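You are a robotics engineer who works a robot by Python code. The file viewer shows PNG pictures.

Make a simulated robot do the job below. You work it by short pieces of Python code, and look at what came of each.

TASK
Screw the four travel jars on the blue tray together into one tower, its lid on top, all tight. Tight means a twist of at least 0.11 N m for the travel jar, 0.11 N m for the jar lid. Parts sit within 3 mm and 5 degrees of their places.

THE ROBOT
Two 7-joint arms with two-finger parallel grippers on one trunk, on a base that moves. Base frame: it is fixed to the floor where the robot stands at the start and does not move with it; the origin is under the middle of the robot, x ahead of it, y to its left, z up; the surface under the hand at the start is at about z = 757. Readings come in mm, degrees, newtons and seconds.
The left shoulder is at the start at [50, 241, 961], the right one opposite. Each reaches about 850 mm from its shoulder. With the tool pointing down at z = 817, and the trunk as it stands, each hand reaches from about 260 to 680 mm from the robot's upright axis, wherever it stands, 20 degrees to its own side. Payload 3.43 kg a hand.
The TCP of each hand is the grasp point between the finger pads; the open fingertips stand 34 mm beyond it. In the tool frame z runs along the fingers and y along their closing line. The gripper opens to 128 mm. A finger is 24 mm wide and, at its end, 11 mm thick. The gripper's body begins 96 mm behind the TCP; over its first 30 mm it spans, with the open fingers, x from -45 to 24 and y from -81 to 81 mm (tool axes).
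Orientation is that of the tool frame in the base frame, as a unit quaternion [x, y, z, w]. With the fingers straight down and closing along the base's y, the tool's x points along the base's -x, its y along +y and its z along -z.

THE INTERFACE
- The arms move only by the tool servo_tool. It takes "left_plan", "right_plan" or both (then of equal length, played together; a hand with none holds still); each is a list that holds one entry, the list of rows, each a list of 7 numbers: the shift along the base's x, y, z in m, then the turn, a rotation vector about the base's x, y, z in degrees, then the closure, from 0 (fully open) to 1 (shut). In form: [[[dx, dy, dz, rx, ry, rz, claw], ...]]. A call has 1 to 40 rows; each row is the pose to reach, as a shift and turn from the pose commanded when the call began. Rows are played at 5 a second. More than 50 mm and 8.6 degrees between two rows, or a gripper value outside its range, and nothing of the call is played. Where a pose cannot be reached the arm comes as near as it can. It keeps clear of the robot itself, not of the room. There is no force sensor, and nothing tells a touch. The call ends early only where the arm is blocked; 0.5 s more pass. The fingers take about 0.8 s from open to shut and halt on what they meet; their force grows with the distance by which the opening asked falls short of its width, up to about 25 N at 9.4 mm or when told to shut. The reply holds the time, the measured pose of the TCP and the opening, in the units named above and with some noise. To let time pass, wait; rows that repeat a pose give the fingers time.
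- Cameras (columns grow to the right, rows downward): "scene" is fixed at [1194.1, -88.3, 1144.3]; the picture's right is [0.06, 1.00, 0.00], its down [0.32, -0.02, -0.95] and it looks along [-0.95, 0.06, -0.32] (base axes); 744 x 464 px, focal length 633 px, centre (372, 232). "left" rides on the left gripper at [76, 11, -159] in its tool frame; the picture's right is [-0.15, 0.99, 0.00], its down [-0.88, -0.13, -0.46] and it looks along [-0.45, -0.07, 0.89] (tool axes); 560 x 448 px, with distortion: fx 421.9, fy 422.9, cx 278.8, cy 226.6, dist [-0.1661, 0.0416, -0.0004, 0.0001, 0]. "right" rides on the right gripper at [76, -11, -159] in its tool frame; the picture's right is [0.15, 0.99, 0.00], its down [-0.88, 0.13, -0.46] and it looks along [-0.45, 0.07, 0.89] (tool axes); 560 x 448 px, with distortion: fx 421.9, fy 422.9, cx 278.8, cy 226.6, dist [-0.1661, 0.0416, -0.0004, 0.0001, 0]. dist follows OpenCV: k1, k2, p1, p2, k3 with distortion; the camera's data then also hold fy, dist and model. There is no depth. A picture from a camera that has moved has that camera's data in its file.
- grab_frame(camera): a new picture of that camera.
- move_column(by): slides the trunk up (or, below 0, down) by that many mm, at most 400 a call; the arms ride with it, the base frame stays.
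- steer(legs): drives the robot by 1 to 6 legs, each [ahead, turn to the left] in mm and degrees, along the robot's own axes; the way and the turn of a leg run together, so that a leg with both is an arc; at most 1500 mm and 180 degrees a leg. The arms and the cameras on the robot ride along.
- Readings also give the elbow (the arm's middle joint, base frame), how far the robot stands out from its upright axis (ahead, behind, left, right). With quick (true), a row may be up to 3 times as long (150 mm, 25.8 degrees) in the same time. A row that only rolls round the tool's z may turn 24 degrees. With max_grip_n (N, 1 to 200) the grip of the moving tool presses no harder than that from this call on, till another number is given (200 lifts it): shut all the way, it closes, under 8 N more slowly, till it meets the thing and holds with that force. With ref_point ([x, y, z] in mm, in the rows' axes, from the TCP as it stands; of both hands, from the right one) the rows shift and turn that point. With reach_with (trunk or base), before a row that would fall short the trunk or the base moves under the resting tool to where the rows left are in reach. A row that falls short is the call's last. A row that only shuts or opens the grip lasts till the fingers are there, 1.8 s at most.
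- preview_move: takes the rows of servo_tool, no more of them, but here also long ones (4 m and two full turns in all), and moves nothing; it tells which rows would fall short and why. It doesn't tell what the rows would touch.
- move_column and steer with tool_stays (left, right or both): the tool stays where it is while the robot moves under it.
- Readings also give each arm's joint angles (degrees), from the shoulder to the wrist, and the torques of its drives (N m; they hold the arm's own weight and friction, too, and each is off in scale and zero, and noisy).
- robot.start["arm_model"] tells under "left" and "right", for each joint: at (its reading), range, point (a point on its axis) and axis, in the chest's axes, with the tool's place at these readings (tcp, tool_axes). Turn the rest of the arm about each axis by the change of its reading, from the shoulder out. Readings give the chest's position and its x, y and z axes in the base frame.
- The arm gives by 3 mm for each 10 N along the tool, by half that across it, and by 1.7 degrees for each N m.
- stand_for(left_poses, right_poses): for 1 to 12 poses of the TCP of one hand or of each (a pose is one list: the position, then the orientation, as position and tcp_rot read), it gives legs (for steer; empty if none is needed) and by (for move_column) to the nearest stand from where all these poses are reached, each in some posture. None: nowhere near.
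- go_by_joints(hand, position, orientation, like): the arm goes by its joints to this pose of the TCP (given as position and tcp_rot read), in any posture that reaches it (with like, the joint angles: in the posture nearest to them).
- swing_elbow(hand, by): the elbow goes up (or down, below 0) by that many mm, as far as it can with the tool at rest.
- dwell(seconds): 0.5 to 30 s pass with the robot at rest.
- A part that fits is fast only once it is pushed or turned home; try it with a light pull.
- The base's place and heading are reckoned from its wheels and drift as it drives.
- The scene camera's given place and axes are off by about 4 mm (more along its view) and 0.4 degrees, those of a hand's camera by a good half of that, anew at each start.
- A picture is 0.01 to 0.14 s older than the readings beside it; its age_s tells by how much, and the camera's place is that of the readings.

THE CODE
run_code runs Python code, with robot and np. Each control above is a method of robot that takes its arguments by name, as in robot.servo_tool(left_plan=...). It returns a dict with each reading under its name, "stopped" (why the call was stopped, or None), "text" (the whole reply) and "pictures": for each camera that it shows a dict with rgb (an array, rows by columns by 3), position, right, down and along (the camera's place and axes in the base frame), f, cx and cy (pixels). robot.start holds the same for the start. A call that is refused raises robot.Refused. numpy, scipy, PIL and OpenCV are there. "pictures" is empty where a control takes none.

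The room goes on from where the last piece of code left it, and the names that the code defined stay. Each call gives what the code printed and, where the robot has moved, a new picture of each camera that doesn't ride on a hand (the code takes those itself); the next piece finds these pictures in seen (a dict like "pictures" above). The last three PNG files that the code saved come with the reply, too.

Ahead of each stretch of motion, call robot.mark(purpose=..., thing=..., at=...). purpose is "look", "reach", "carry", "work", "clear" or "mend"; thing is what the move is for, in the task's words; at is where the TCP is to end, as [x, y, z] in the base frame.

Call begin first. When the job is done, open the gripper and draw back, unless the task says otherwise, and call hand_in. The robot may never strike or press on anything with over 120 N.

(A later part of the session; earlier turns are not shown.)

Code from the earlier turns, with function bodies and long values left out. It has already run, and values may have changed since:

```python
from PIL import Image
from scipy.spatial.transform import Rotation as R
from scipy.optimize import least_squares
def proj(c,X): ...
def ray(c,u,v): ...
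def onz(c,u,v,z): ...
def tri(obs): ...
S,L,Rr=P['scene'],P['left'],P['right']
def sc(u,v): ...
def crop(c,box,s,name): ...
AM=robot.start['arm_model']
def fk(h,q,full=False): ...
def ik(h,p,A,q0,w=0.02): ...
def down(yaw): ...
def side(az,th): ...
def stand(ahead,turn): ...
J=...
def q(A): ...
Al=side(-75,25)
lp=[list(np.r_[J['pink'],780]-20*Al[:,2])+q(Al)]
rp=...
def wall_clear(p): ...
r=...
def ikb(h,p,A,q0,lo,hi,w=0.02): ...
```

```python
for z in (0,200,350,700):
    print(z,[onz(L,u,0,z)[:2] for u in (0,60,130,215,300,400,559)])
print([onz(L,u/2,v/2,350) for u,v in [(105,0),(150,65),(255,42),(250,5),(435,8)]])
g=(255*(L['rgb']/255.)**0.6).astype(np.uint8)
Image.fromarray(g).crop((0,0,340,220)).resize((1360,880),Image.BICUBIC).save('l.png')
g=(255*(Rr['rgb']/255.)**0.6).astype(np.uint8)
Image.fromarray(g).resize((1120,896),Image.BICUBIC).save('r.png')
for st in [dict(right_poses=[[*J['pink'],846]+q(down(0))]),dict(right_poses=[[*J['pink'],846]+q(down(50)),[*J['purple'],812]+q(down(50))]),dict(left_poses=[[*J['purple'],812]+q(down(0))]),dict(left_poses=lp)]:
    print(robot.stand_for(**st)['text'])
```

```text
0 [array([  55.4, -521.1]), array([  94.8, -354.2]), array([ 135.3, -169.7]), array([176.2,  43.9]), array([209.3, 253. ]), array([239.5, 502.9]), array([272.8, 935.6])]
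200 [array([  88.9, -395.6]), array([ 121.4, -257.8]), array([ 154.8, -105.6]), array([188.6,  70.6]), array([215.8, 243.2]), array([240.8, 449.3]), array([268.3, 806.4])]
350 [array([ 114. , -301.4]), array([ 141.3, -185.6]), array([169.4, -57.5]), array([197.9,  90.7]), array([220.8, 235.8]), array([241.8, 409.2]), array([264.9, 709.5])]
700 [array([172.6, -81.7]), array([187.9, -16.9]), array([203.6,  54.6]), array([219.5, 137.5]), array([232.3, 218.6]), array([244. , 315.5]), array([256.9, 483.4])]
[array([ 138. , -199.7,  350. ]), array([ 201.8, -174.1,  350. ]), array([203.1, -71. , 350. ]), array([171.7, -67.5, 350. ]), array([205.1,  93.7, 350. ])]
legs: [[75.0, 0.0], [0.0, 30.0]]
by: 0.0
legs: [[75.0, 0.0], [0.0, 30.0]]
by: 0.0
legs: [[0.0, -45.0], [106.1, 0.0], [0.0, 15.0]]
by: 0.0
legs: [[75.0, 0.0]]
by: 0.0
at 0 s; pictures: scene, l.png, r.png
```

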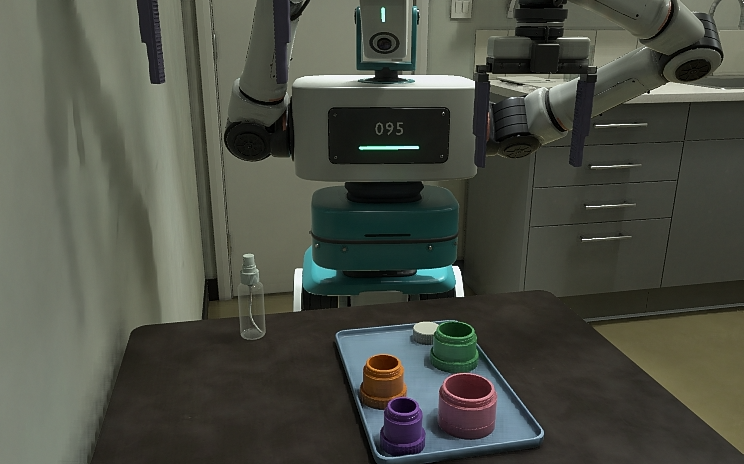

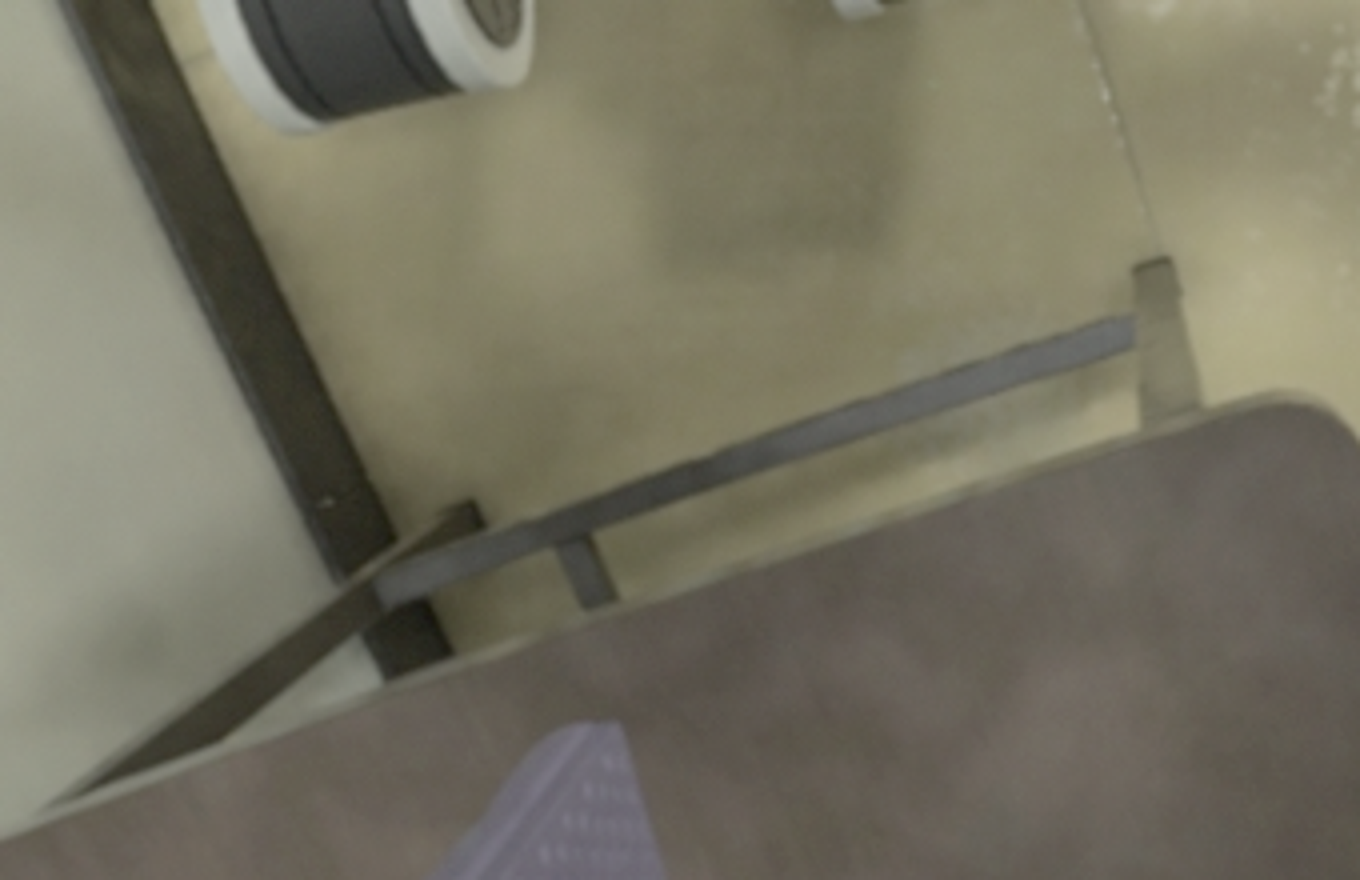

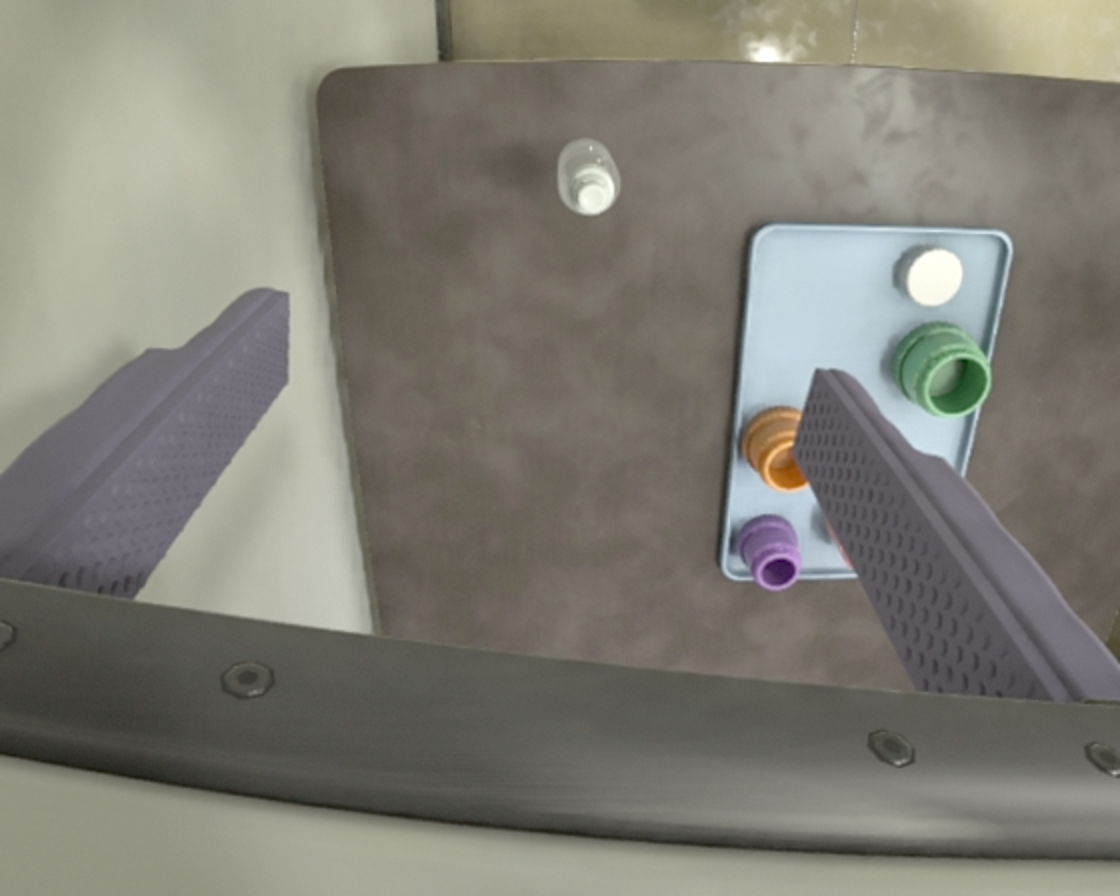

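```python
def emu(hand,c,tu,col,poses):
    Rb=R.from_euler('z',tu,degrees=True).as_matrix();p0=np.array([*c,col])
    s=robot.start;pc=np.array(s[hand+'_position']);Ac=R.from_quat(s[hand+'_tcp_rot']).as_matrix()
    rows=[list((Rb.T@(np.array(p)-p0)-pc)/1000)+list(R.from_matrix(Rb.T@A@Ac.T).as_rotvec(degrees=True))+[0] for p,A in poses]
    return robot.preview_move(**{hand+'_plan':[rows]})['text']
for c,tu,col in [((82,118),15,170),((82,118),10,170),((82,118),10,130)]:
    p0=np.array([*c,961.6+col]);Rb=R.from_euler('z',tu,degrees=True).as_matrix()
    print(c,tu,col)
    for az in(-85,-75,-65):
        A=side(az,25);p=np.r_[J['pink'],780]-20*A[:,2]
        q1,e=ik('left',Rb.T@(p-p0),Rb.T@A,AM['left']['at']);print('   L',az,q1,round(e,1),emu('left',c,tu,col,[(p-70*A[:,2],A),(p,A)]))
    qq=np.array([80,20,-80,80,85,-90,0.])
    for n,p in [('g',[*J['green'],812]),('T1',[*J['pink'],846]),('p',[*J['purple'],812]),('T4',[*J['pink'],960]),('lid',[*J['lid'],797])]:
        q1,e=ik('right',Rb.T@(p-p0),Rb.T@down(40),qq);el=Rb@fk('right',q1,1)[2][3]+p0;print('  ',n,q1,round(e,1),el,round(wall_clear(el)))
```

```text
(82, 118) 15 170
   L -85 [ 64.2 -18.9 -79.6   7.6 139.2 -62.9  76.8] 9.7 left hand would fall short: row 2 (row 2: the arm is stretched; short by 44.0 mm and 0.0 degrees; the last pose is in reach with the trunk moved by -50.0 mm; with reach_with the robot looks for a place from which the rows are in reach)
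   L -75 [ 62.2  -5.1 -86.7  37.2 140.7 -42.1  90. ] 0.0 every row is in reach
   L -65 [ 63.9   1.7 -95.1  54.9 141.5 -21.5 101. ] 0.0 every row is in reach
   g [ 71.3  45.1 -82.5 109.4  75.6 -88.8  38.6] 0.0 [ 459.8 -243.2 1059.3] 126
   T1 [ 78.3  37.8 -80.9  81.7  80.6 -90.5  18.1] 0.0 [ 481.6 -205.3 1082.7] 161
   p [ 75.3  43.5 -81.6  75.4  80.2 -85.7   6.5] 0.0 [ 467.9 -234.2 1074.1] 134
   T4 [  89.2   37.2  -76.9   81.1   87.4 -102.4   18.6] 0.0 [ 487.2 -200.9 1132.5] 164
   lid [ 66.9  50.9 -83.9 122.7  71.4 -87.8  46.4] 0.0 [ 440.  -271.8 1050.9] 100
(82, 118) 10 170
   L -85 [ 63.4  -7.2 -81.9  22.3 141.3 -58.5  81. ] 0.1 every row is in reach
   L -75 [ 62.7   4.9 -88.7  48.9 142.  -35.7  93. ] 0.0 every row is in reach
   L -65 [ 65.4   9.6 -97.8  62.9 144.5 -15.9 101.6] 0.0 every row is in reach
   g [ 72.3  37.7 -83.2 104.2  75.5 -89.5  35.8] 0.0 [ 445.7 -239.1 1055.8] 132
   T1 [ 79.4  29.2 -81.8  74.8  80.3 -90.4  14.9] 0.0 [ 468.1 -195.  1083. ] 173
   p [ 76.6  34.4 -82.3  68.2  79.8 -86.    3.4] 0.0 [ 457.1 -222.1 1072.6] 147
   T4 [  90.    28.6  -77.8   74.2   86.7 -101.7   15.3] 0.0 [ 473.1 -191.3 1136.1] 176
   lid [ 68.   43.9 -84.2 118.   71.6 -89.   43.6] 0.0 [ 425.4 -269.9 1044.7] 104
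(82, 118) 10 130
   L -85 [ 67.3  -0.4 -85.5  36.9 142.4 -53.3  89.1] 0.0 every row is in reach
   L -75 [ 68.    8.1 -91.8  56.6 142.3 -33.   99.6] 0.0 every row is in reach
   L -65 [  73.2   11.4 -103.1   69.4  148.   -12.8  106.4] 0.0 every row is in reach
   g [ 76.5  38.  -81.3 105.8  79.9 -93.2  36.7] 0.0 [ 449.8 -240.2 1035. ] 130
   T1 [ 83.   29.5 -80.4  75.6  82.6 -94.5  15.3] 0.0 [ 470.3 -195.9 1061.1] 172
   p [ 80.2  35.2 -81.1  70.   81.4 -90.3   4.1] 0.0 [ 458.7 -225.6 1049.6] 144
   T4 [  94.    27.5  -76.6   72.    88.7 -105.6   14.7] 0.0 [ 473.6 -185.5 1116. ] 181
   lid [ 72.8  44.3 -82.1 120.1  77.3 -92.4  44.7] 0.0 [ 430.8 -270.9 1024.6] 103
at 0 s; pictures: scene
```

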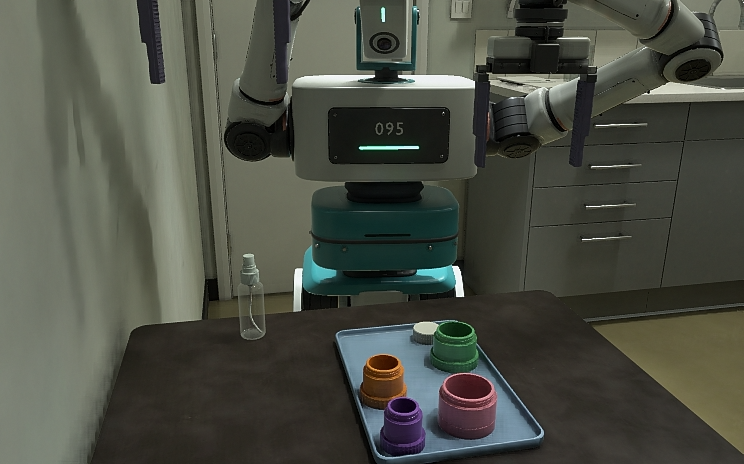

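```python
def show(r):
    print('stopped:',r['stopped'])
    for k,v in r.items():
        if k not in('pictures','text','stopped','arm_model'): print(' ',k,v)
robot.mark(purpose='reach',thing='green travel jar',at=[538,47,812])
r=robot.move_column(by=150);show(r)
r=robot.steer(legs=[[0,58],[125,0],[20,-48]]);show(r)
last=r
def grab(*cs):
    return [robot.grab_frame(camera=c)['pictures'][c] for c in cs]
L1,R1=grab('left','right')
def big(c,name,s=2): Image.fromarray(c['rgb']).resize((c['rgb'].shape[1]*s,c['rgb'].shape[0]*s),Image.BICUBIC).save(name)
big(L1,'l.png');big(R1,'r.png')
```

```text
stopped: None
  time_s 2.4
  left_position [322.0, 186.5, 1135.3]
  left_tcp_rot [-0.001, 1.0, -0.002, 0.0]
  left_grip_width 128.2
  left_joint angles [129.9, 45.8, -85.6, 110.6, 129.6, -108.9, 73.0]
  left_joint torques [11.57, -3.4, 5.47, -3.71, 0.13, -0.05, 0.05]
  left_elbow [225.0, 450.3, 1257.7]
  right_position [459.3, -218.3, 1266.0]
  right_tcp_rot [0.0, 1.0, 0.0, 0.0]
  right_grip_width 127.9
  right_joint angles [154.7, -17.7, 145.6, 52.4, -149.7, -111.6, -15.1]
  right_joint torques [6.96, 1.39, -2.61, -3.64, 0.06, -0.2, 0.03]
  right_elbow [194.1, -158.8, 1371.3]
  trunk travel left (down, up) [-283.0, 118.0]
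  robot x, y, heading [-1.6, 1.3, -0.0]
  stands out [504.0, 280.0, 511.0, 305.0]
  chest position [1.1, 0.9, 1111.6]
  chest axes [[1.0, 0.0, -0.0001], [0.0, 1.0, 0.0], [0.0001, 0.0, 1.0]]
stopped: None
  time_s 8.7
  left_position [362.9, 358.1, 1134.9]
  left_tcp_rot [-0.094, 0.996, -0.001, 0.0]
  left_grip_width 128.2
  left_joint angles [129.8, 45.8, -85.5, 110.6, 129.5, -109.0, 73.0]
  left_joint torques [10.91, -2.69, 5.38, -3.44, 0.06, 0.03, 0.0]
  left_elbow [217.7, 600.3, 1260.6]
  right_position [570.4, -16.1, 1266.6]
  right_tcp_rot [-0.093, 0.996, 0.0, -0.001]
  right_grip_width 127.9
  right_joint angles [154.6, -17.8, 145.3, 52.4, -149.5, -111.7, -15.2]
  right_joint torques [6.95, 0.8, -2.42, -3.56, 0.07, -0.12, -0.03]
  right_elbow [298.7, -0.6, 1374.5]
  trunk travel left (down, up) [-283.0, 118.0]
  robot x, y, heading [76.5, 114.6, 10.8]
  stands out [503.0, 280.0, 510.0, 305.0]
  chest position [78.1, 115.1, 1110.6]
  chest axes [[0.9828, 0.1848, 0.0], [-0.1848, 0.9828, 0.0002], [0.0, -0.0002, 1.0]]
at 9 s; pictures: scene, l.png, r.png
```

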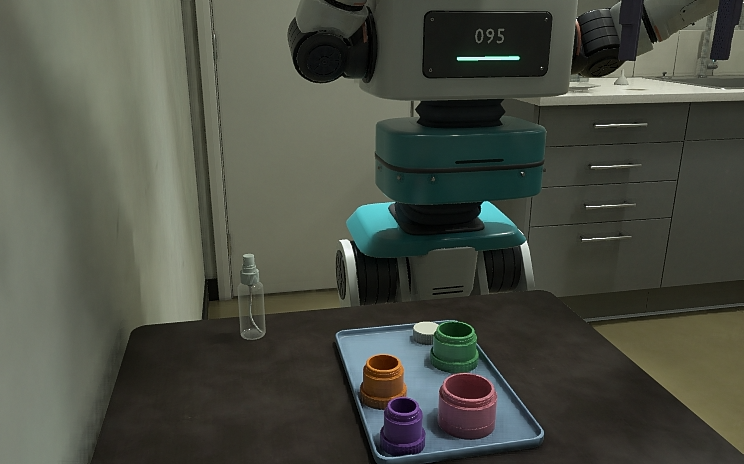

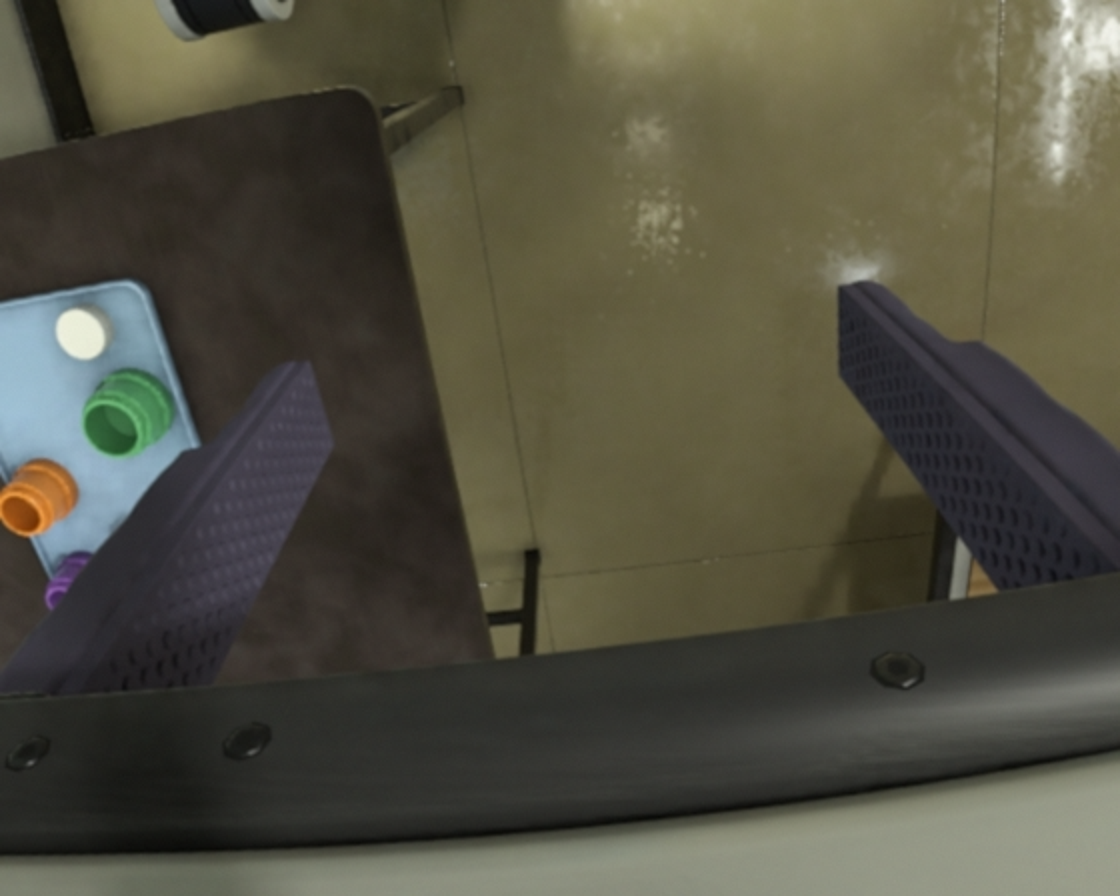

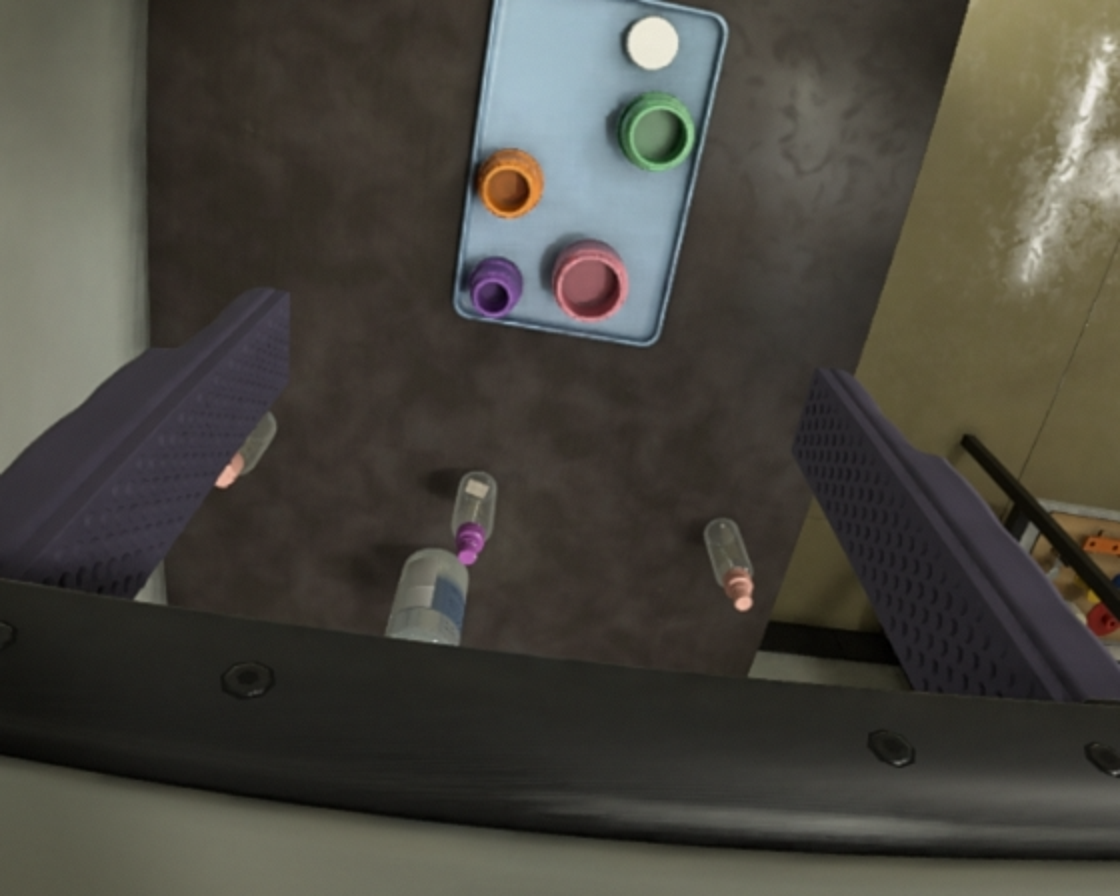

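```python
for n,(u,v,z) in dict(lid=(652,42,773),green=(658,135,803),orange=(507,188,803),purple=(492,295,803),pink=(590,287,803)).items(): print(n,onz(R1,u/2,v/2,z))
for n,(u,v,z) in dict(lid=(80,333,773),green=(113,425,803),orange=(22,513,803)).items(): print('L',n,onz(L1,u/2,v/2,z))
for u,v in [(260,428),(477,490),(435,575),(720,533)]: print('bottle',onz(R1,u/2,v/2,757))
print('wall',[onz(R1,u/2,v/2,757) for u,v in [(148,10),(150,330)]])
crop(R1,(215,0,375,180),7,'r.png')
```

```text
lid [476.7  24.7 773. ]
green [535.1  48.3 803. ]
orange [605.9 -41.4 803. ]
purple [686.1 -27.8 803. ]
pink [656.1  40.5 803. ]
L lid [472.   37.5 773. ]
L green [526.   66.5 803. ]
L orange [600.  -22.1 803. ]
bottle [ 881.8 -188.9  757. ]
bottle [878.8  13.5 757. ]
bottle [982.6   1.5 757. ]
bottle [849.5 242.7 757. ]
wall [array([ 566.6, -341.4,  757. ]), array([ 820.9, -299.7,  757. ])]
at 9 s; pictures: r.png
```

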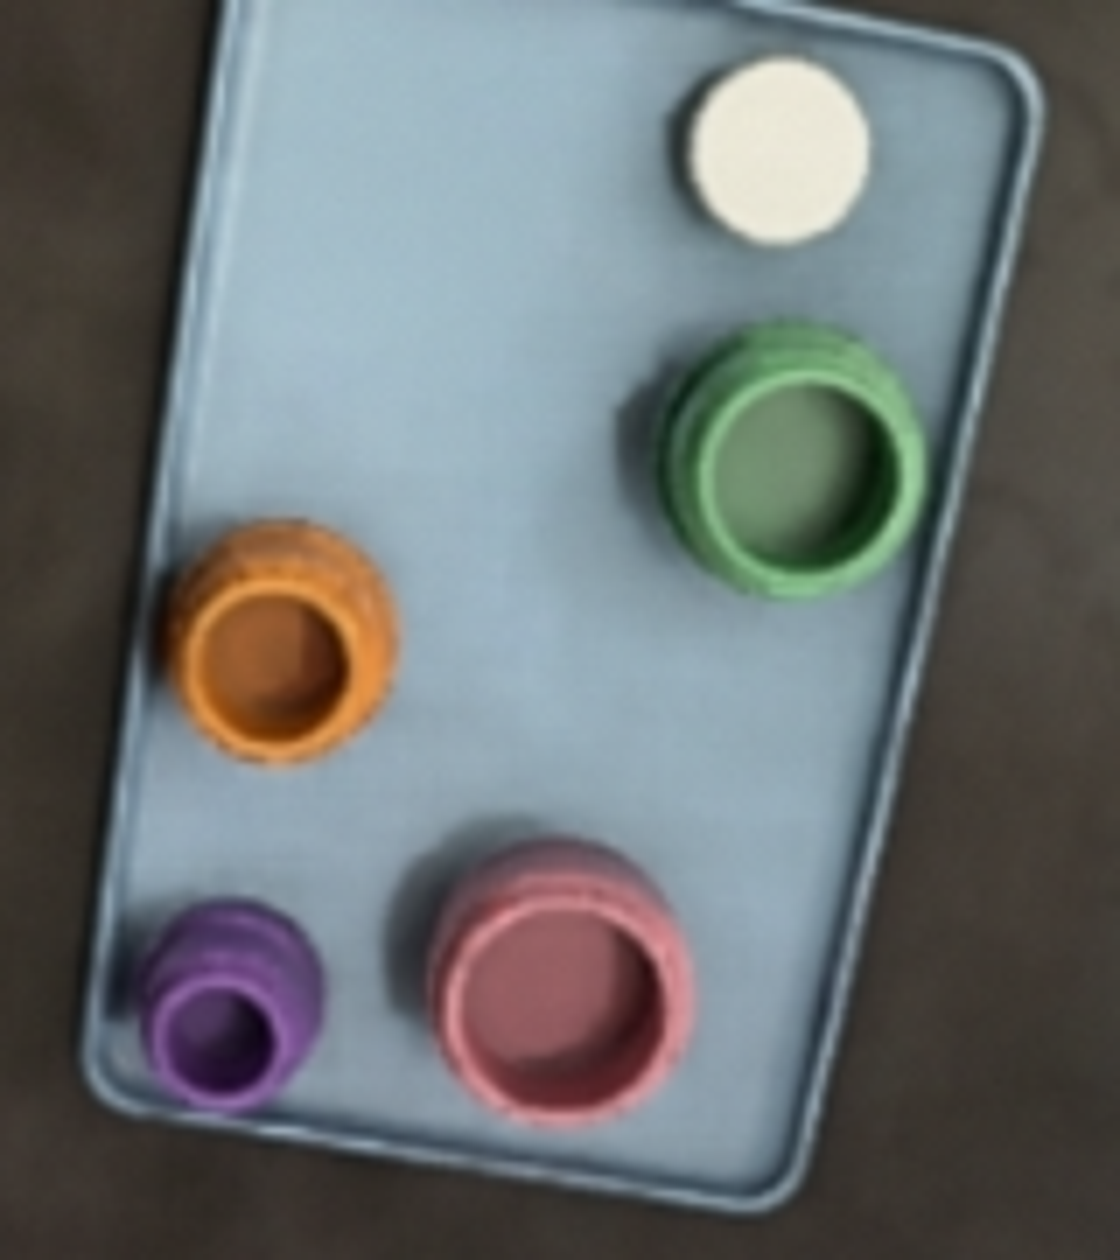

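```python
def chest(r): return np.array(r['chest position']),np.array(r['chest axes']).T
p0,Rb=chest(last)
J.update(green=np.array([536,48.]),pink=np.array([656,40.5]),orange=np.array([606,-42.]),purple=np.array([686.5,-29.]),lid=np.array([477,25.]))
p=np.array([545,45,1000.]);A=down(215)
q1,e=ik('right',Rb.T@(p-p0),Rb.T@A,[105,30,-95,100,100,-100,-140]);print(q1,e,Rb@fk('right',q1,1)[2][3]+p0)
robot.mark(purpose='reach',thing='green travel jar',at=[536,48,812])
try:
    r=robot.go_by_joints(hand='right',position=list(p),orientation=q(A),like=list(q1));show(r);last=r
except robot.Refused as e: print('refused',e)
R2,=grab('right');big(R2,'r.png')
```

```text
[ 107.2   37.1  -89.5   99.7  105.4  -98.3 -140.6] 0.0011251648622276147 [ 446.8 -235.1 1187.3]
refused it found no way there; nothing moved
at 9 s; pictures: scene, r.png
```

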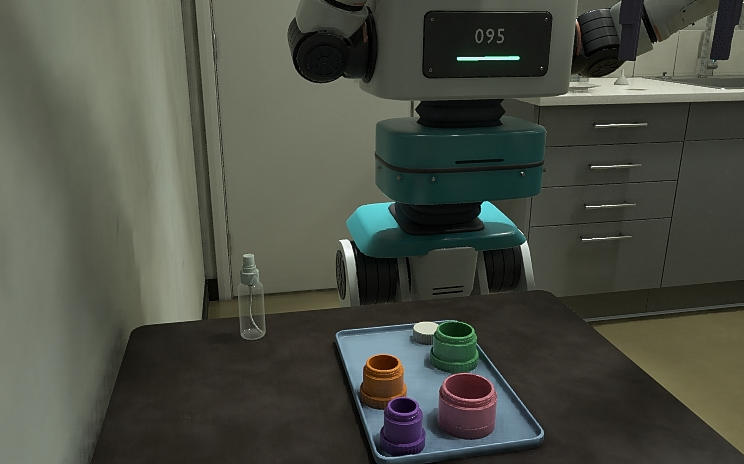

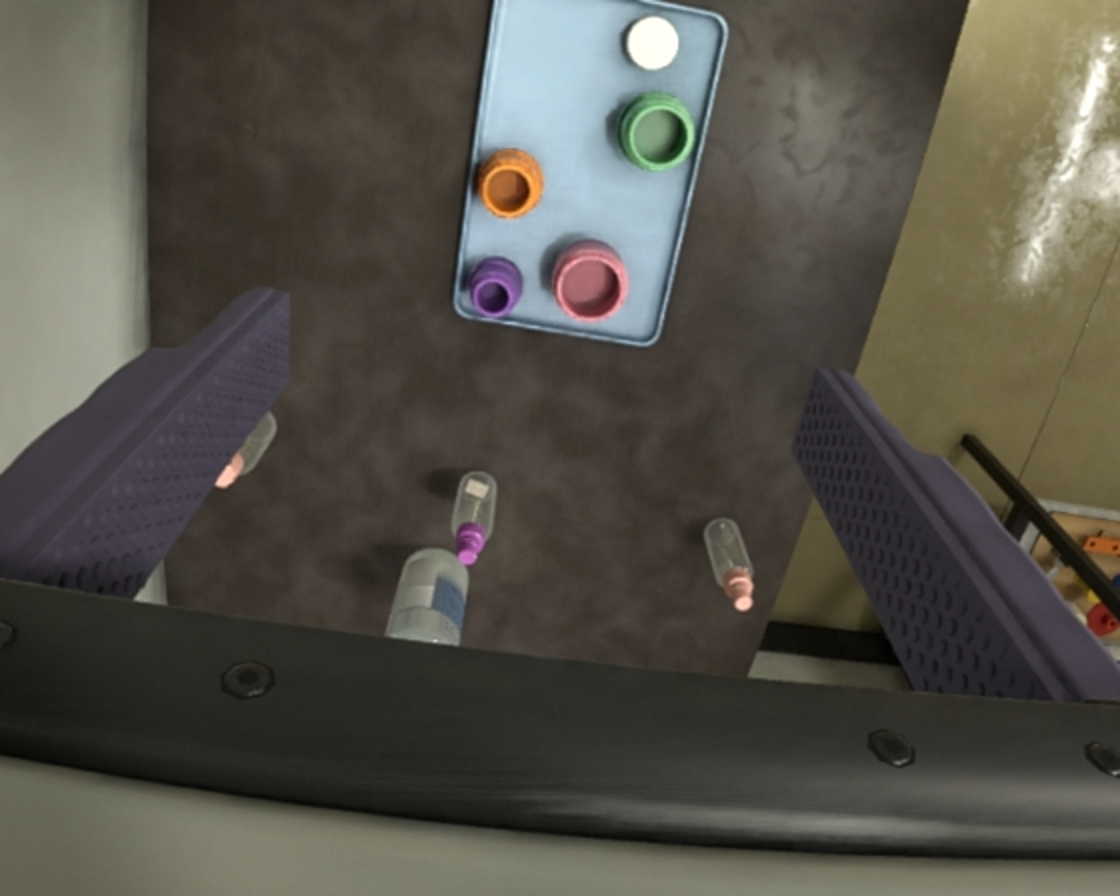

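```python
qs=np.array(last['right_joint angles'])
def seg_d(P,a,b):
    d=b-a;t=np.clip((P-a)@d/(d@d),0,1);return np.linalg.norm(P-a-np.outer(t,d),axis=1)
def pathinfo(qa,qb,n=21):
    T=[];E=[];W=[]
    for s in np.linspace(0,1,n):
        t,B,pts=fk('right',qa+(qb-qa)*s,1);T.append(Rb@t+p0);E.append(Rb@pts[3]+p0);W.append(Rb@pts[5]+p0)
    T,E,W=map(np.array,(T,E,W))
    return dict(dev=round(seg_d(T,T[0],T[-1]).max()),sink=round(min(T[0,2],T[-1,2])-T[:,2].min()),wall=round(min(wall_clear(x) for x in np.r_[T,E,W])),elz=round(E[:,2].min()))
for p in ([545,45,1000.],[640,20,950.],[690,0,950.],[720,0,950.],[545,45,900.]):
    print(p)
    for seed in ([107,37,-90,100,105,-98,0],[107,37,-90,100,-75,98,0],[50,0,-30,100,30,-100,0],[50,0,-30,100,-150,100,0],[60,-15,20,60,-20,-100,0],[130,0,-140,60,-30,80,0]):
        q1,e=ikb('right',Rb.T@(np.array(p)-p0),down(0),seed,[-66,-23,-147,2,-164,-115,-172],[170,147,147,144,164,115,172])
        print('  ',q1,round(e,1),pathinfo(qs,q1))
def rows_to(hand,poses,r=None):
    r=r or last;pc=np.array(r[hand+'_position']);Ac=R.from_quat(r[hand+'_tcp_rot']).as_matrix()
    return [list((np.array(p)-pc)/1000)+list(R.from_matrix(A@Ac.T).as_rotvec(degrees=True))+[0] for p,A in poses]
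for via in ([700,-20,1000],[720,0,950],[730,-30,900],[690,-29,880]):
    print(via,robot.preview_move(right_plan=[rows_to('right',[(via,down(10)),([536,48,900],down(10))])])['text'])
```

```text
[545, 45, 1000.0]
   [107.3  37.1 -89.6  99.7 105.5 -98.2   0. ] 0.0 {'dev': 431, 'sink': 0, 'wall': 25, 'elz': 1188}
   [107.3  37.1 -89.6  99.7 -74.5  98.2  -0. ] 0.0 {'dev': 715, 'sink': 0, 'wall': -202, 'elz': 1188}
   [  87.6   33.3  -63.7   99.7   92.3 -115.    -0. ] 0.0 {'dev': 335, 'sink': 0, 'wall': 25, 'elz': 1108}
   [ 87.6  33.3 -63.7  99.7 -87.6 115.   -0. ] 0.0 {'dev': 648, 'sink': 0, 'wall': -206, 'elz': 1108}
   [  25.1  -23.   -11.6  125.8  -35.3 -115.    -0.1] 149.3 {'dev': 237, 'sink': 0, 'wall': 145, 'elz': 862}
   [ 146.1   18.9 -144.2   99.7  -36.9   65.     0. ] 0.0 {'dev': 815, 'sink': 0, 'wall': -110, 'elz': 1348}
[640, 20, 950.0]
   [101.7  34.2 -94.5  80.2  99.2 -93.7   0. ] 0.0 {'dev': 391, 'sink': 0, 'wall': 50, 'elz': 1163}
   [101.7  34.2 -94.5  80.2 -80.8  93.7  -0. ] 0.0 {'dev': 673, 'sink': 0, 'wall': -174, 'elz': 1163}
   [  78.2   28.9  -56.4   80.2   73.7 -115.    -0. ] 0.0 {'dev': 291, 'sink': 0, 'wall': 51, 'elz': 1064}
   [  78.2   28.9  -56.4   80.2 -106.3  115.     0. ] 0.0 {'dev': 594, 'sink': 0, 'wall': -177, 'elz': 1064}
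   [  89.5  -23.    69.7   45.9  -76.4 -115.    -0. ] 60.5 {'dev': 39, 'sink': 0, 'wall': 293, 'elz': 1115}
   [ 131.1   18.  -147.    80.2  -39.5   66.     0. ] 0.0 {'dev': 748, 'sink': 0, 'wall': -89, 'elz': 1294}
[690, 0, 950.0]
   [101.   30.3 -95.6  65.2  98.6 -94.   -0. ] 0.0 {'dev': 357, 'sink': 0, 'wall': 87, 'elz': 1162}
   [101.   30.3 -95.6  65.1 -81.4  94.   -0. ] 0.0 {'dev': 646, 'sink': 0, 'wall': -144, 'elz': 1162}
   [  78.8   24.4  -51.6   65.2   64.5 -115.     0. ] 0.0 {'dev': 265, 'sink': 0, 'wall': 79, 'elz': 1067}
   [  78.9   24.4  -51.6   65.2 -115.5  115.     0. ] 0.0 {'dev': 566, 'sink': 0, 'wall': -141, 'elz': 1067}
   [  80.6  -23.    51.1   56.3  -61.7 -115.     0. ] 16.4 {'dev': 49, 'sink': 0, 'wall': 261, 'elz': 1075}
   [ 124.5   17.  -147.    65.1  -38.3   71.5    0. ] 0.0 {'dev': 709, 'sink': 0, 'wall': -70, 'elz': 1266}
[720, 0, 950.0]
   [100.3  24.8 -96.1  52.6  98.5 -94.3  -0. ] 0.0 {'dev': 322, 'sink': 0, 'wall': 120, 'elz': 1160}
   [100.3  24.8 -96.1  52.6 -81.5  94.3   0. ] 0.0 {'dev': 617, 'sink': 0, 'wall': -107, 'elz': 1160}
   [  79.5   17.7  -44.3   52.6   53.2 -115.    -0. ] 0.0 {'dev': 234, 'sink': 0, 'wall': 116, 'elz': 1070}
   [  79.5   17.7  -44.3   52.6 -126.7  115.     0. ] 0.0 {'dev': 534, 'sink': 0, 'wall': -98, 'elz': 1070}
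   [  79.4  -19.5   43.9   52.5  -53.2 -115.     0. ] 0.0 {'dev': 60, 'sink': 0, 'wall': 251, 'elz': 1070}
   [ 119.1   13.8 -147.    52.5  -36.2   75.9   -0. ] 0.0 {'dev': 673, 'sink': 0, 'wall': -44, 'elz': 1244}
[545, 45, 900.0]
   [ 97.9  38.7 -95.4 104.3  95.9 -88.1  -0. ] 0.0 {'dev': 440, 'sink': 0, 'wall': -8, 'elz': 1144}
   [ 97.9  38.7 -95.4 104.3 -84.1  88.1   0. ] 0.0 {'dev': 694, 'sink': 0, 'wall': -202, 'elz': 1144}
   [  66.8   31.9  -55.4  104.3   74.8 -115.     0. ] 0.0 {'dev': 320, 'sink': 0, 'wall': 21, 'elz': 1014}
   [  66.8   31.9  -55.4  104.3 -105.2  115.     0. ] 0.0 {'dev': 605, 'sink': 0, 'wall': -212, 'elz': 1014}
   [  19.6  -23.    -6.6  119.5  -30.7 -115.    -0.1] 100.1 {'dev': 225, 'sink': 0, 'wall': 156, 'elz': 849}
   [ 135.5   17.8 -147.   104.3  -46.1   51.5    0. ] 0.0 {'dev': 777, 'sink': 0, 'wall': -105, 'elz': 1312}
[700, -20, 1000] right hand would fall short: row 1, 2 (row 1: the arm would meet the robot's body; short by 255.0 mm and 1.0 degrees; another posture of the arm reaches the last pose; with reach_with the robot looks for a place from which the rows are in reach)
[720, 0, 950] right hand would fall short: row 1, 2 (row 1: the arm would meet the robot's body; short by 315.0 mm and 1.0 degrees; another posture of the arm reaches the last pose; with reach_with the robot looks for a place from which the rows are in reach)
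[730, -30, 900] right hand would fall short: row 1, 2 (row 1: the arm would meet the robot's body; short by 363.0 mm and 1.0 degrees; another posture of the arm reaches the last pose; with reach_with the robot looks for a place from which the rows are in reach)
[690, -29, 880] right hand would fall short: row 1, 2 (row 1: the arm would meet the robot's body; short by 377.0 mm and 1.0 degrees; another posture of the arm reaches the last pose; with reach_with the robot looks for a place from which the rows are in reach)
at 9 s; pictures: scene
```

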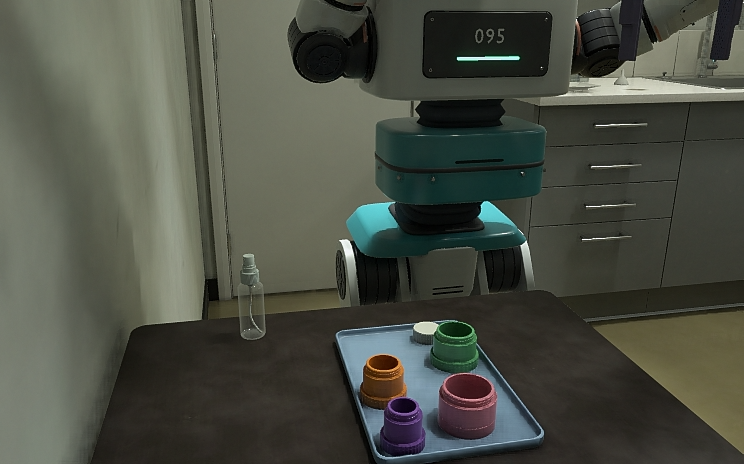

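```python
from scipy.optimize import minimize
pg=np.array([540,46,930.]);Ag=down(215)
qg,e=ik('right',Rb.T@(pg-p0),Rb.T@Ag,[95,35,-88,100,92,-95,-140]);print(qg,e)
def trace(qa,qb,n=12):
    o=[fk('right',qa+(qb-qa)*s,1) for s in np.linspace(0,1,n)]
    return np.array([Rb@t+p0 for t,B,p in o]),np.array([Rb@B[:,2] for t,B,p in o]),np.array([Rb@p[3]+p0 for t,B,p in o])
def cost(x):
    qm=np.r_[x,-80];T1,Z1,E1=trace(qs,qm);T2,Z2,E2=trace(qm,qg);T=np.r_[T1,T2];Z=np.r_[Z1,Z2]
    c=np.linalg.norm(np.diff(T,axis=0),axis=1).sum()+3*np.degrees(np.arccos(np.clip(-Z[:,2],-1,1))).max()
    c+=5*max(0,190-min(wall_clear(t) for t in T))+5*max(0,seg_d(T1,T1[0],T1[-1]).max()-150)+5*max(0,seg_d(T2,T2[0],T2[-1]).max()-150)+5*max(0,T[:,0].max()-740)+5*max(0,925-T[:,2].min())
    return c
best=None
for x0 in ([100,-10,30,45,-30,-105],[95,0,-10,40,10,-110],[110,-12,70,35,-70,-105]):
    s=minimize(cost,x0,method='Powell',bounds=[(60,160),(-12,40),(-100,140),(25,100),(-150,100),(-110,-40)],options=dict(maxfev=1200,xtol=.3,ftol=1e-3))
    print(s.x,s.fun)
    if best is None or s.fun<best.fun: best=s
qm=np.r_[best.x,-80]
print(pathinfo(qs,qm),pathinfo(qm,qg))
for a,b in((qs,qm),(qm,qg)):
    print(np.c_[trace(a,b,6)[0],100*trace(a,b,6)[1],trace(a,b,6)[2]])
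```

```text
[  95.2   38.6  -86.4  104.6   95.7  -95.6 -137.9] 0.00103436334357707
[ 104.4   -5.2    1.9   40.6   21.3 -109.7] 1019.4733058670722
[ 113.1    0.1    3.2   37.1   16.3 -109.9] 1043.5547463809153
[ 118.5   -0.9   -5.2   28.1   16.8 -109.8] 1047.8052447320197
{'dev': 151, 'sink': 0, 'wall': 207, 'elz': 1207} {'dev': 42, 'sink': 0, 'wall': 130, 'elz': 1135}
[[ 569.1  -15.  1264.3    0.     0.1 -100.   296.7   -3.8 1373.2]
 [ 631.8  -37.4 1279.9   19.4   28.2  -94.   340.1  -15.4 1352.8]
 [ 687.   -54.4 1321.    44.9   37.9  -80.9  377.2  -24.2 1326.1]
 [ 722.4  -33.1 1357.5   60.3   40.1  -68.9  408.6  -29.3 1293.4]
 [ 739.4   39.4 1345.9   59.5   44.6  -66.9  435.   -31.1 1253.9]
 [ 733.5  132.7 1257.5   40.6   48.2  -77.7  455.7  -31.4 1206.7]]
[[ 733.5  132.7 1257.5   40.6   48.2  -77.7  455.7  -31.4 1206.7]
 [ 734.5  108.4 1289.9   56.4   43.9  -70.   467.3  -71.2 1196.7]
 [ 717.5  113.  1269.7   60.9   38.4  -69.4  473.7 -112.2 1183.8]
 [ 688.5  121.3 1187.7   54.    30.8  -78.3  474.1 -154.5 1168.5]
 [ 635.9  103.1 1060.3   34.1   17.8  -92.3  467.8 -197.5 1151.9]
 [ 540.    46.   930.     0.    -0.  -100.   453.9 -240.5 1135. ]]
at 9 s; pictures: none, as the robot has not moved
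```

```python
def res(x):
    qm=np.r_[x,-80];T1,Z1,E1=trace(qs,qm,9);T2,Z2,E2=trace(qm,qg,9);T=np.r_[T1,T2];Z=np.r_[Z1,Z2]
    d=np.diff(T,axis=0)
    return np.r_[np.sqrt(np.linalg.norm(d,axis=1)+1e-3),1.5*(Z[:,:2].ravel()),.3*np.maximum(0,200-np.array([wall_clear(t) for t in T])),.3*np.maximum(0,seg_d(T1,T1[0],T1[-1])-150),.3*np.maximum(0,T[:,0]-725),.3*np.maximum(0,930-T[:,2])]
for x0 in ([80,-10,30,45,-35,-108],[70,0,-10,45,10,-108],[100,-10,70,40,-75,-105]):
    s=least_squares(res,x0,bounds=([40,-12,-100,25,-150,-110],[160,40,140,100,100,-40]))
    qm=np.r_[s.x,-80];print(qm,s.cost,pathinfo(qs,qm),pathinfo(qm,qg))
    for a,b in((qs,qm),(qm,qg)):
        t=trace(a,b,6);print(np.c_[t[0],100*t[1],t[2]])
```

```text
[  44.1  -12.    24.8  100.     9.2 -110.   -80. ] 569.1931179900408 {'dev': 154, 'sink': 0, 'wall': 120, 'elz': 904} {'dev': 229, 'sink': 0, 'wall': 130, 'elz': 904}
[[ 569.1  -15.  1264.3    0.     0.1 -100.   296.7   -3.8 1373.2]
 [ 626.9  -36.8 1133.7  -13.    32.8  -93.6  384.     0.9 1306.9]
 [ 679.   -85.9 1037.1    5.6   46.   -88.6  440.9    2.7 1214.3]
 [ 720.7 -136.1  984.8   33.2   37.5  -86.5  460.9    0.9 1107.5]
 [ 743.8 -116.2  965.5   52.    31.9  -79.2  441.2   -5.1  999.5]
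 [ 707.2   11.2  927.6   47.8   50.5  -71.9  382.9  -15.7  904.4]]
[[ 707.2   11.2  927.6   47.8   50.5  -71.9  382.9  -15.7  904.4]
 [ 704.6   92.6 1068.1   55.7   57.3  -60.1  429.   -54.8  946.2]
 [ 652.2  163.4 1110.4   49.8   59.   -63.5  459.9  -96.9  995.4]
 [ 603.4  182.8 1068.8   39.2   47.2  -79.   474.4 -142.2 1046.6]
 [ 572.2  136.8  994.    24.1   23.5  -94.2  472.1 -190.4 1094.7]
 [ 540.    46.   930.     0.    -0.  -100.   453.9 -240.5 1135. ]]
[  83.6    3.4   22.2   25.    93.8 -110.   -80. ] 363.7157848030337 {'dev': 106, 'sink': 0, 'wall': 199, 'elz': 1095} {'dev': 39, 'sink': 0, 'wall': 130, 'elz': 1095}
[[ 569.1  -15.  1264.3    0.     0.1 -100.   296.7   -3.8 1373.2]
 [ 653.    29.6 1270.    13.2   52.2  -84.3  360.4  -20.2 1339.4]
 [ 715.7   56.6 1304.4   23.7   80.7  -54.1  412.5  -36.2 1291.5]
 [ 729.6   89.9 1317.4   13.    95.5  -26.6  450.7  -51.4 1232.8]
 [ 703.9  121.2 1289.4  -16.1   98.7   -2.2  473.8  -66.  1166.4]
 [ 674.7  117.9 1235.5  -41.7   85.7   30.3  480.4  -80.9 1094.7]]
[[ 674.7  117.9 1235.5  -41.7   85.7   30.3  480.4  -80.9 1094.7]
 [ 668.   114.8 1243.9  -28.1   95.2  -12.5  482.4 -111.5 1109. ]
 [ 650.7  126.1 1219.1  -11.3   85.6  -50.4  480.9 -142.2 1120.2]
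 [ 628.6  132.4 1150.4    1.8   62.1  -78.4  475.9 -173.7 1128.1]
 [ 596.8  109.8 1045.5    6.2   31.4  -94.7  467.1 -206.5 1132.9]
 [ 540.    46.   930.     0.    -0.  -100.   453.9 -240.5 1135. ]]
[  83.6    3.4   22.2   25.    93.8 -110.   -80. ] 363.7157846292556 {'dev': 106, 'sink': 0, 'wall': 199, 'elz': 1095} {'dev': 39, 'sink': 0, 'wall': 130, 'elz': 1095}
[[ 569.1  -15.  1264.3    0.     0.1 -100.   296.7   -3.8 1373.2]
 [ 653.    29.6 1270.    13.2   52.2  -84.3  360.4  -20.2 1339.4]
 [ 715.7   56.6 1304.4   23.7   80.7  -54.1  412.5  -36.2 1291.5]
 [ 729.6   89.9 1317.4   13.    95.5  -26.6  450.7  -51.4 1232.8]
 [ 703.9  121.2 1289.4  -16.1   98.7   -2.2  473.8  -66.  1166.4]
 [ 674.7  117.9 1235.5  -41.7   85.7   30.3  480.4  -80.9 1094.7]]
[[ 674.7  117.9 1235.5  -41.7   85.7   30.3  480.4  -80.9 1094.7]
 [ 668.   114.8 1243.9  -28.1   95.2  -12.5  482.4 -111.5 1109. ]
 [ 650.7  126.1 1219.1  -11.3   85.6  -50.4  480.9 -142.2 1120.2]
 [ 628.6  132.4 1150.4    1.8   62.1  -78.4  475.9 -173.7 1128.1]
 [ 596.8  109.8 1045.5    6.2   31.4  -94.7  467.1 -206.5 1132.9]
 [ 540.    46.   930.     0.    -0.  -100.   453.9 -240.5 1135. ]]
at 9 s; pictures: none, as the robot has not moved
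```

```python
def res(x):
    qm=np.r_[x,-80];T1,Z1,E1=trace(qs,qm,9);T2,Z2,E2=trace(qm,qg,9);T=np.r_[T1,T2];Z=np.r_[Z1,Z2]
    d=np.diff(T,axis=0)
    return np.r_[np.sqrt(np.linalg.norm(d,axis=1)+1e-3),8*(Z[:,:2].ravel()),.2*np.maximum(0,170-np.array([wall_clear(t) for t in T])),.3*np.maximum(0,seg_d(T1,T1[0],T1[-1])-160),.3*np.maximum(0,T[:,0]-790),.3*np.maximum(0,950-T[:-1,2])]
for x0 in ([80,-10,30,45,-35,-108],[70,0,-10,45,10,-108],[100,-10,70,40,-75,-105]):
    s=least_squares(res,x0,bounds=([40,-12,-100,25,-150,-110],[160,40,140,100,100,-40]))
    qm=np.r_[s.x,-80];print(qm,s.cost,pathinfo(qs,qm),pathinfo(qm,qg))
    for a,b in((qs,qm),(qm,qg)):
        t=trace(a,b,6);print(np.c_[t[0],100*t[1],t[2]])
```

```text
[  89.7   -6.4  -30.6   25.    30.8 -110.   -80. ] 515.5924445266593 {'dev': 167, 'sink': 0, 'wall': 241, 'elz': 1126} {'dev': 84, 'sink': 0, 'wall': 130, 'elz': 1126}
[[ 569.1  -15.  1264.3    0.     0.1 -100.   296.7   -3.8 1373.2]
 [ 643.4  -50.  1282.1   23.    20.2  -95.2  350.4  -13.1 1344.3]
 [ 703.7  -54.3 1308.3   45.8   19.4  -86.8  394.   -17.8 1305.7]
 [ 747.2    0.4 1286.    52.    14.4  -84.2  428.5  -17.3 1257.2]
 [ 763.5   79.4 1169.3   37.5    9.   -92.3  453.3  -13.9 1197.2]
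 [ 725.7  117.7  982.2    3.4   -2.3  -99.9  465.3  -12.1 1126. ]]
[[ 725.7  117.7  982.2    3.4   -2.3  -99.9  465.3  -12.1 1126. ]
 [ 751.6  108.9 1039.5   23.8    5.2  -97.   476.7  -56.2 1129.7]
 [ 741.5  107.7 1064.    34.3    9.3  -93.5  481.5 -102.  1132.7]
 [ 702.   104.5 1046.2   33.5   10.3  -93.6  479.4 -148.7 1134.8]
 [ 635.5   86.1  993.9   21.9    7.2  -97.3  470.2 -195.2 1135.6]
 [ 540.    46.   930.     0.    -0.  -100.   453.9 -240.5 1135. ]]
[  89.7   -6.4  -30.6   25.    30.8 -110.   -80. ] 515.5924384896753 {'dev': 167, 'sink': 0, 'wall': 241, 'elz': 1126} {'dev': 84, 'sink': 0, 'wall': 130, 'elz': 1126}
[[ 569.1  -15.  1264.3    0.     0.1 -100.   296.7   -3.8 1373.2]
 [ 643.4  -50.  1282.1   23.    20.2  -95.2  350.4  -13.1 1344.3]
 [ 703.7  -54.3 1308.3   45.8   19.4  -86.8  394.   -17.8 1305.7]
 [ 747.2    0.4 1286.    52.    14.4  -84.2  428.5  -17.3 1257.2]
 [ 763.5   79.3 1169.3   37.5    9.   -92.3  453.3  -13.9 1197.2]
 [ 725.7  117.7  982.2    3.4   -2.2  -99.9  465.3  -12.2 1126. ]]
[[ 725.7  117.7  982.2    3.4   -2.2  -99.9  465.3  -12.2 1126. ]
 [ 751.6  108.9 1039.5   23.8    5.2  -97.   476.7  -56.2 1129.7]
 [ 741.5  107.7 1064.    34.3    9.3  -93.5  481.5 -102.  1132.7]
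 [ 702.   104.5 1046.2   33.5   10.3  -93.6  479.4 -148.7 1134.8]
 [ 635.5   86.1  993.9   21.9    7.2  -97.3  470.2 -195.2 1135.6]
 [ 540.    46.   930.     0.    -0.  -100.   453.9 -240.5 1135. ]]
[  89.7   -6.4  -30.6   25.    30.8 -110.   -80. ] 515.5924374632941 {'dev': 167, 'sink': 0, 'wall': 241, 'elz': 1126} {'dev': 84, 'sink': 0, 'wall': 130, 'elz': 1126}
[[ 569.1  -15.  1264.3    0.     0.1 -100.   296.7   -3.8 1373.2]
 [ 643.4  -50.  1282.1   23.    20.2  -95.2  350.4  -13.1 1344.3]
 [ 703.7  -54.3 1308.3   45.8   19.4  -86.8  394.   -17.8 1305.7]
 [ 747.3    0.4 1286.    52.    14.4  -84.2  428.5  -17.3 1257.2]
 [ 763.5   79.3 1169.3   37.5    9.   -92.3  453.3  -13.9 1197.2]
 [ 725.7  117.6  982.2    3.4   -2.3  -99.9  465.3  -12.2 1126. ]]
[[ 725.7  117.6  982.2    3.4   -2.3  -99.9  465.3  -12.2 1126. ]
 [ 751.6  108.8 1039.5   23.8    5.2  -97.   476.7  -56.2 1129.7]
 [ 741.6  107.7 1064.    34.3    9.3  -93.5  481.5 -102.  1132.7]
 [ 702.   104.5 1046.2   33.6   10.3  -93.6  479.4 -148.7 1134.8]
 [ 635.5   86.1  993.9   21.9    7.2  -97.3  470.2 -195.2 1135.6]
 [ 540.    46.   930.     0.    -0.  -100.   453.9 -240.5 1135. ]]
at 9 s; pictures: none, as the robot has not moved
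```

```python
qm=np.array([88,-4,-30,31,32,-110,-85.]);print(pathinfo(qs,qm),pathinfo(qm,qg))
t,B=fk('right',qm);pm=Rb@t+p0;Am=Rb@B;print(pm,Am[:,2])
try:
    r=robot.go_by_joints(hand='right',position=list(pm),orientation=q(Am),like=list(qm));show(r);last=r
    R2,=grab('right');big(R2,'r2.png')
    qn=np.array(r['right_joint angles']);print(pathinfo(qn,qg))
    if np.abs(qn-qm).max()<25:
        r=robot.go_by_joints(hand='right',position=list(pg),orientation=q(Ag),like=list(qg));show(r);last=r
        R3,=grab('right');big(R3,'r.png')
except robot.Refused as e: print('refused',e)
```

```text
{'dev': 173, 'sink': 0, 'wall': 225, 'elz': 1117} {'dev': 73, 'sink': 0, 'wall': 130, 'elz': 1117}
[733.6 116.2 991.8] [ 0.1  0.  -1. ]
stopped: None
  time_s 14.2
  left_position [362.9, 358.2, 1134.9]
  left_tcp_rot [-0.094, 0.996, -0.001, 0.0]
  left_grip_width 128.2
  left_joint angles [129.9, 45.8, -85.6, 110.6, 129.5, -108.9, 73.0]
  left_joint torques [11.38, -3.09, 5.45, -3.61, 0.04, 0.04, 0.01]
  left_elbow [217.7, 600.3, 1260.6]
  right_position [733.8, 116.5, 992.1]
  right_tcp_rot [0.845, -0.533, 0.025, -0.031]
  right_grip_width 127.9
  right_joint angles [87.0, -4.4, -27.1, 32.1, 29.1, -110.9, -85.3]
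  right_joint torques [13.27, -0.95, 1.3, 3.46, 0.08, 0.1, 0.0]
  right_elbow [469.0, -21.8, 1114.7]
  trunk travel left (down, up) [-283.0, 118.0]
  robot x, y, heading [76.5, 114.6, 10.8]
  stands out [723.0, 280.0, 510.0, 295.0]
  chest position [78.0, 115.3, 1110.9]
  chest axes [[0.9828, 0.1844, 0.0001], [-0.1844, 0.9828, -0.0001], [-0.0001, 0.0, 1.0]]
{'dev': 78, 'sink': 0, 'wall': 130, 'elz': 1112}
stopped: None
  time_s 17.1
  left_position [362.9, 358.1, 1134.9]
  left_tcp_rot [-0.094, 0.996, -0.001, 0.0]
  left_grip_width 128.2
  left_joint angles [130.0, 45.8, -85.7, 110.6, 129.6, -108.9, 72.9]
  left_joint torques [11.11, -2.74, 5.38, -3.54, 0.06, 0.02, 0.03]
  left_elbow [217.7, 600.3, 1260.6]
  right_position [539.7, 45.2, 929.6]
  right_tcp_rot [0.954, 0.3, 0.0, 0.001]
  right_grip_width 127.9
  right_joint angles [92.8, 38.6, -83.6, 105.0, 94.3, -97.3, -137.6]
  right_joint torques [8.78, -1.26, 5.32, -0.32, -0.02, 0.05, -0.07]
  right_elbow [453.0, -239.7, 1127.0]
  trunk travel left (down, up) [-283.0, 118.0]
  robot x, y, heading [76.5, 114.6, 10.8]
  stands out [529.0, 280.0, 510.0, 481.0]
  chest position [78.0, 115.2, 1110.7]
  chest axes [[0.9828, 0.1844, 0.0001], [-0.1844, 0.9828, 0.0], [-0.0001, -0.0001, 1.0]]
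at 17 s; pictures: scene, r2.png, r.png
```

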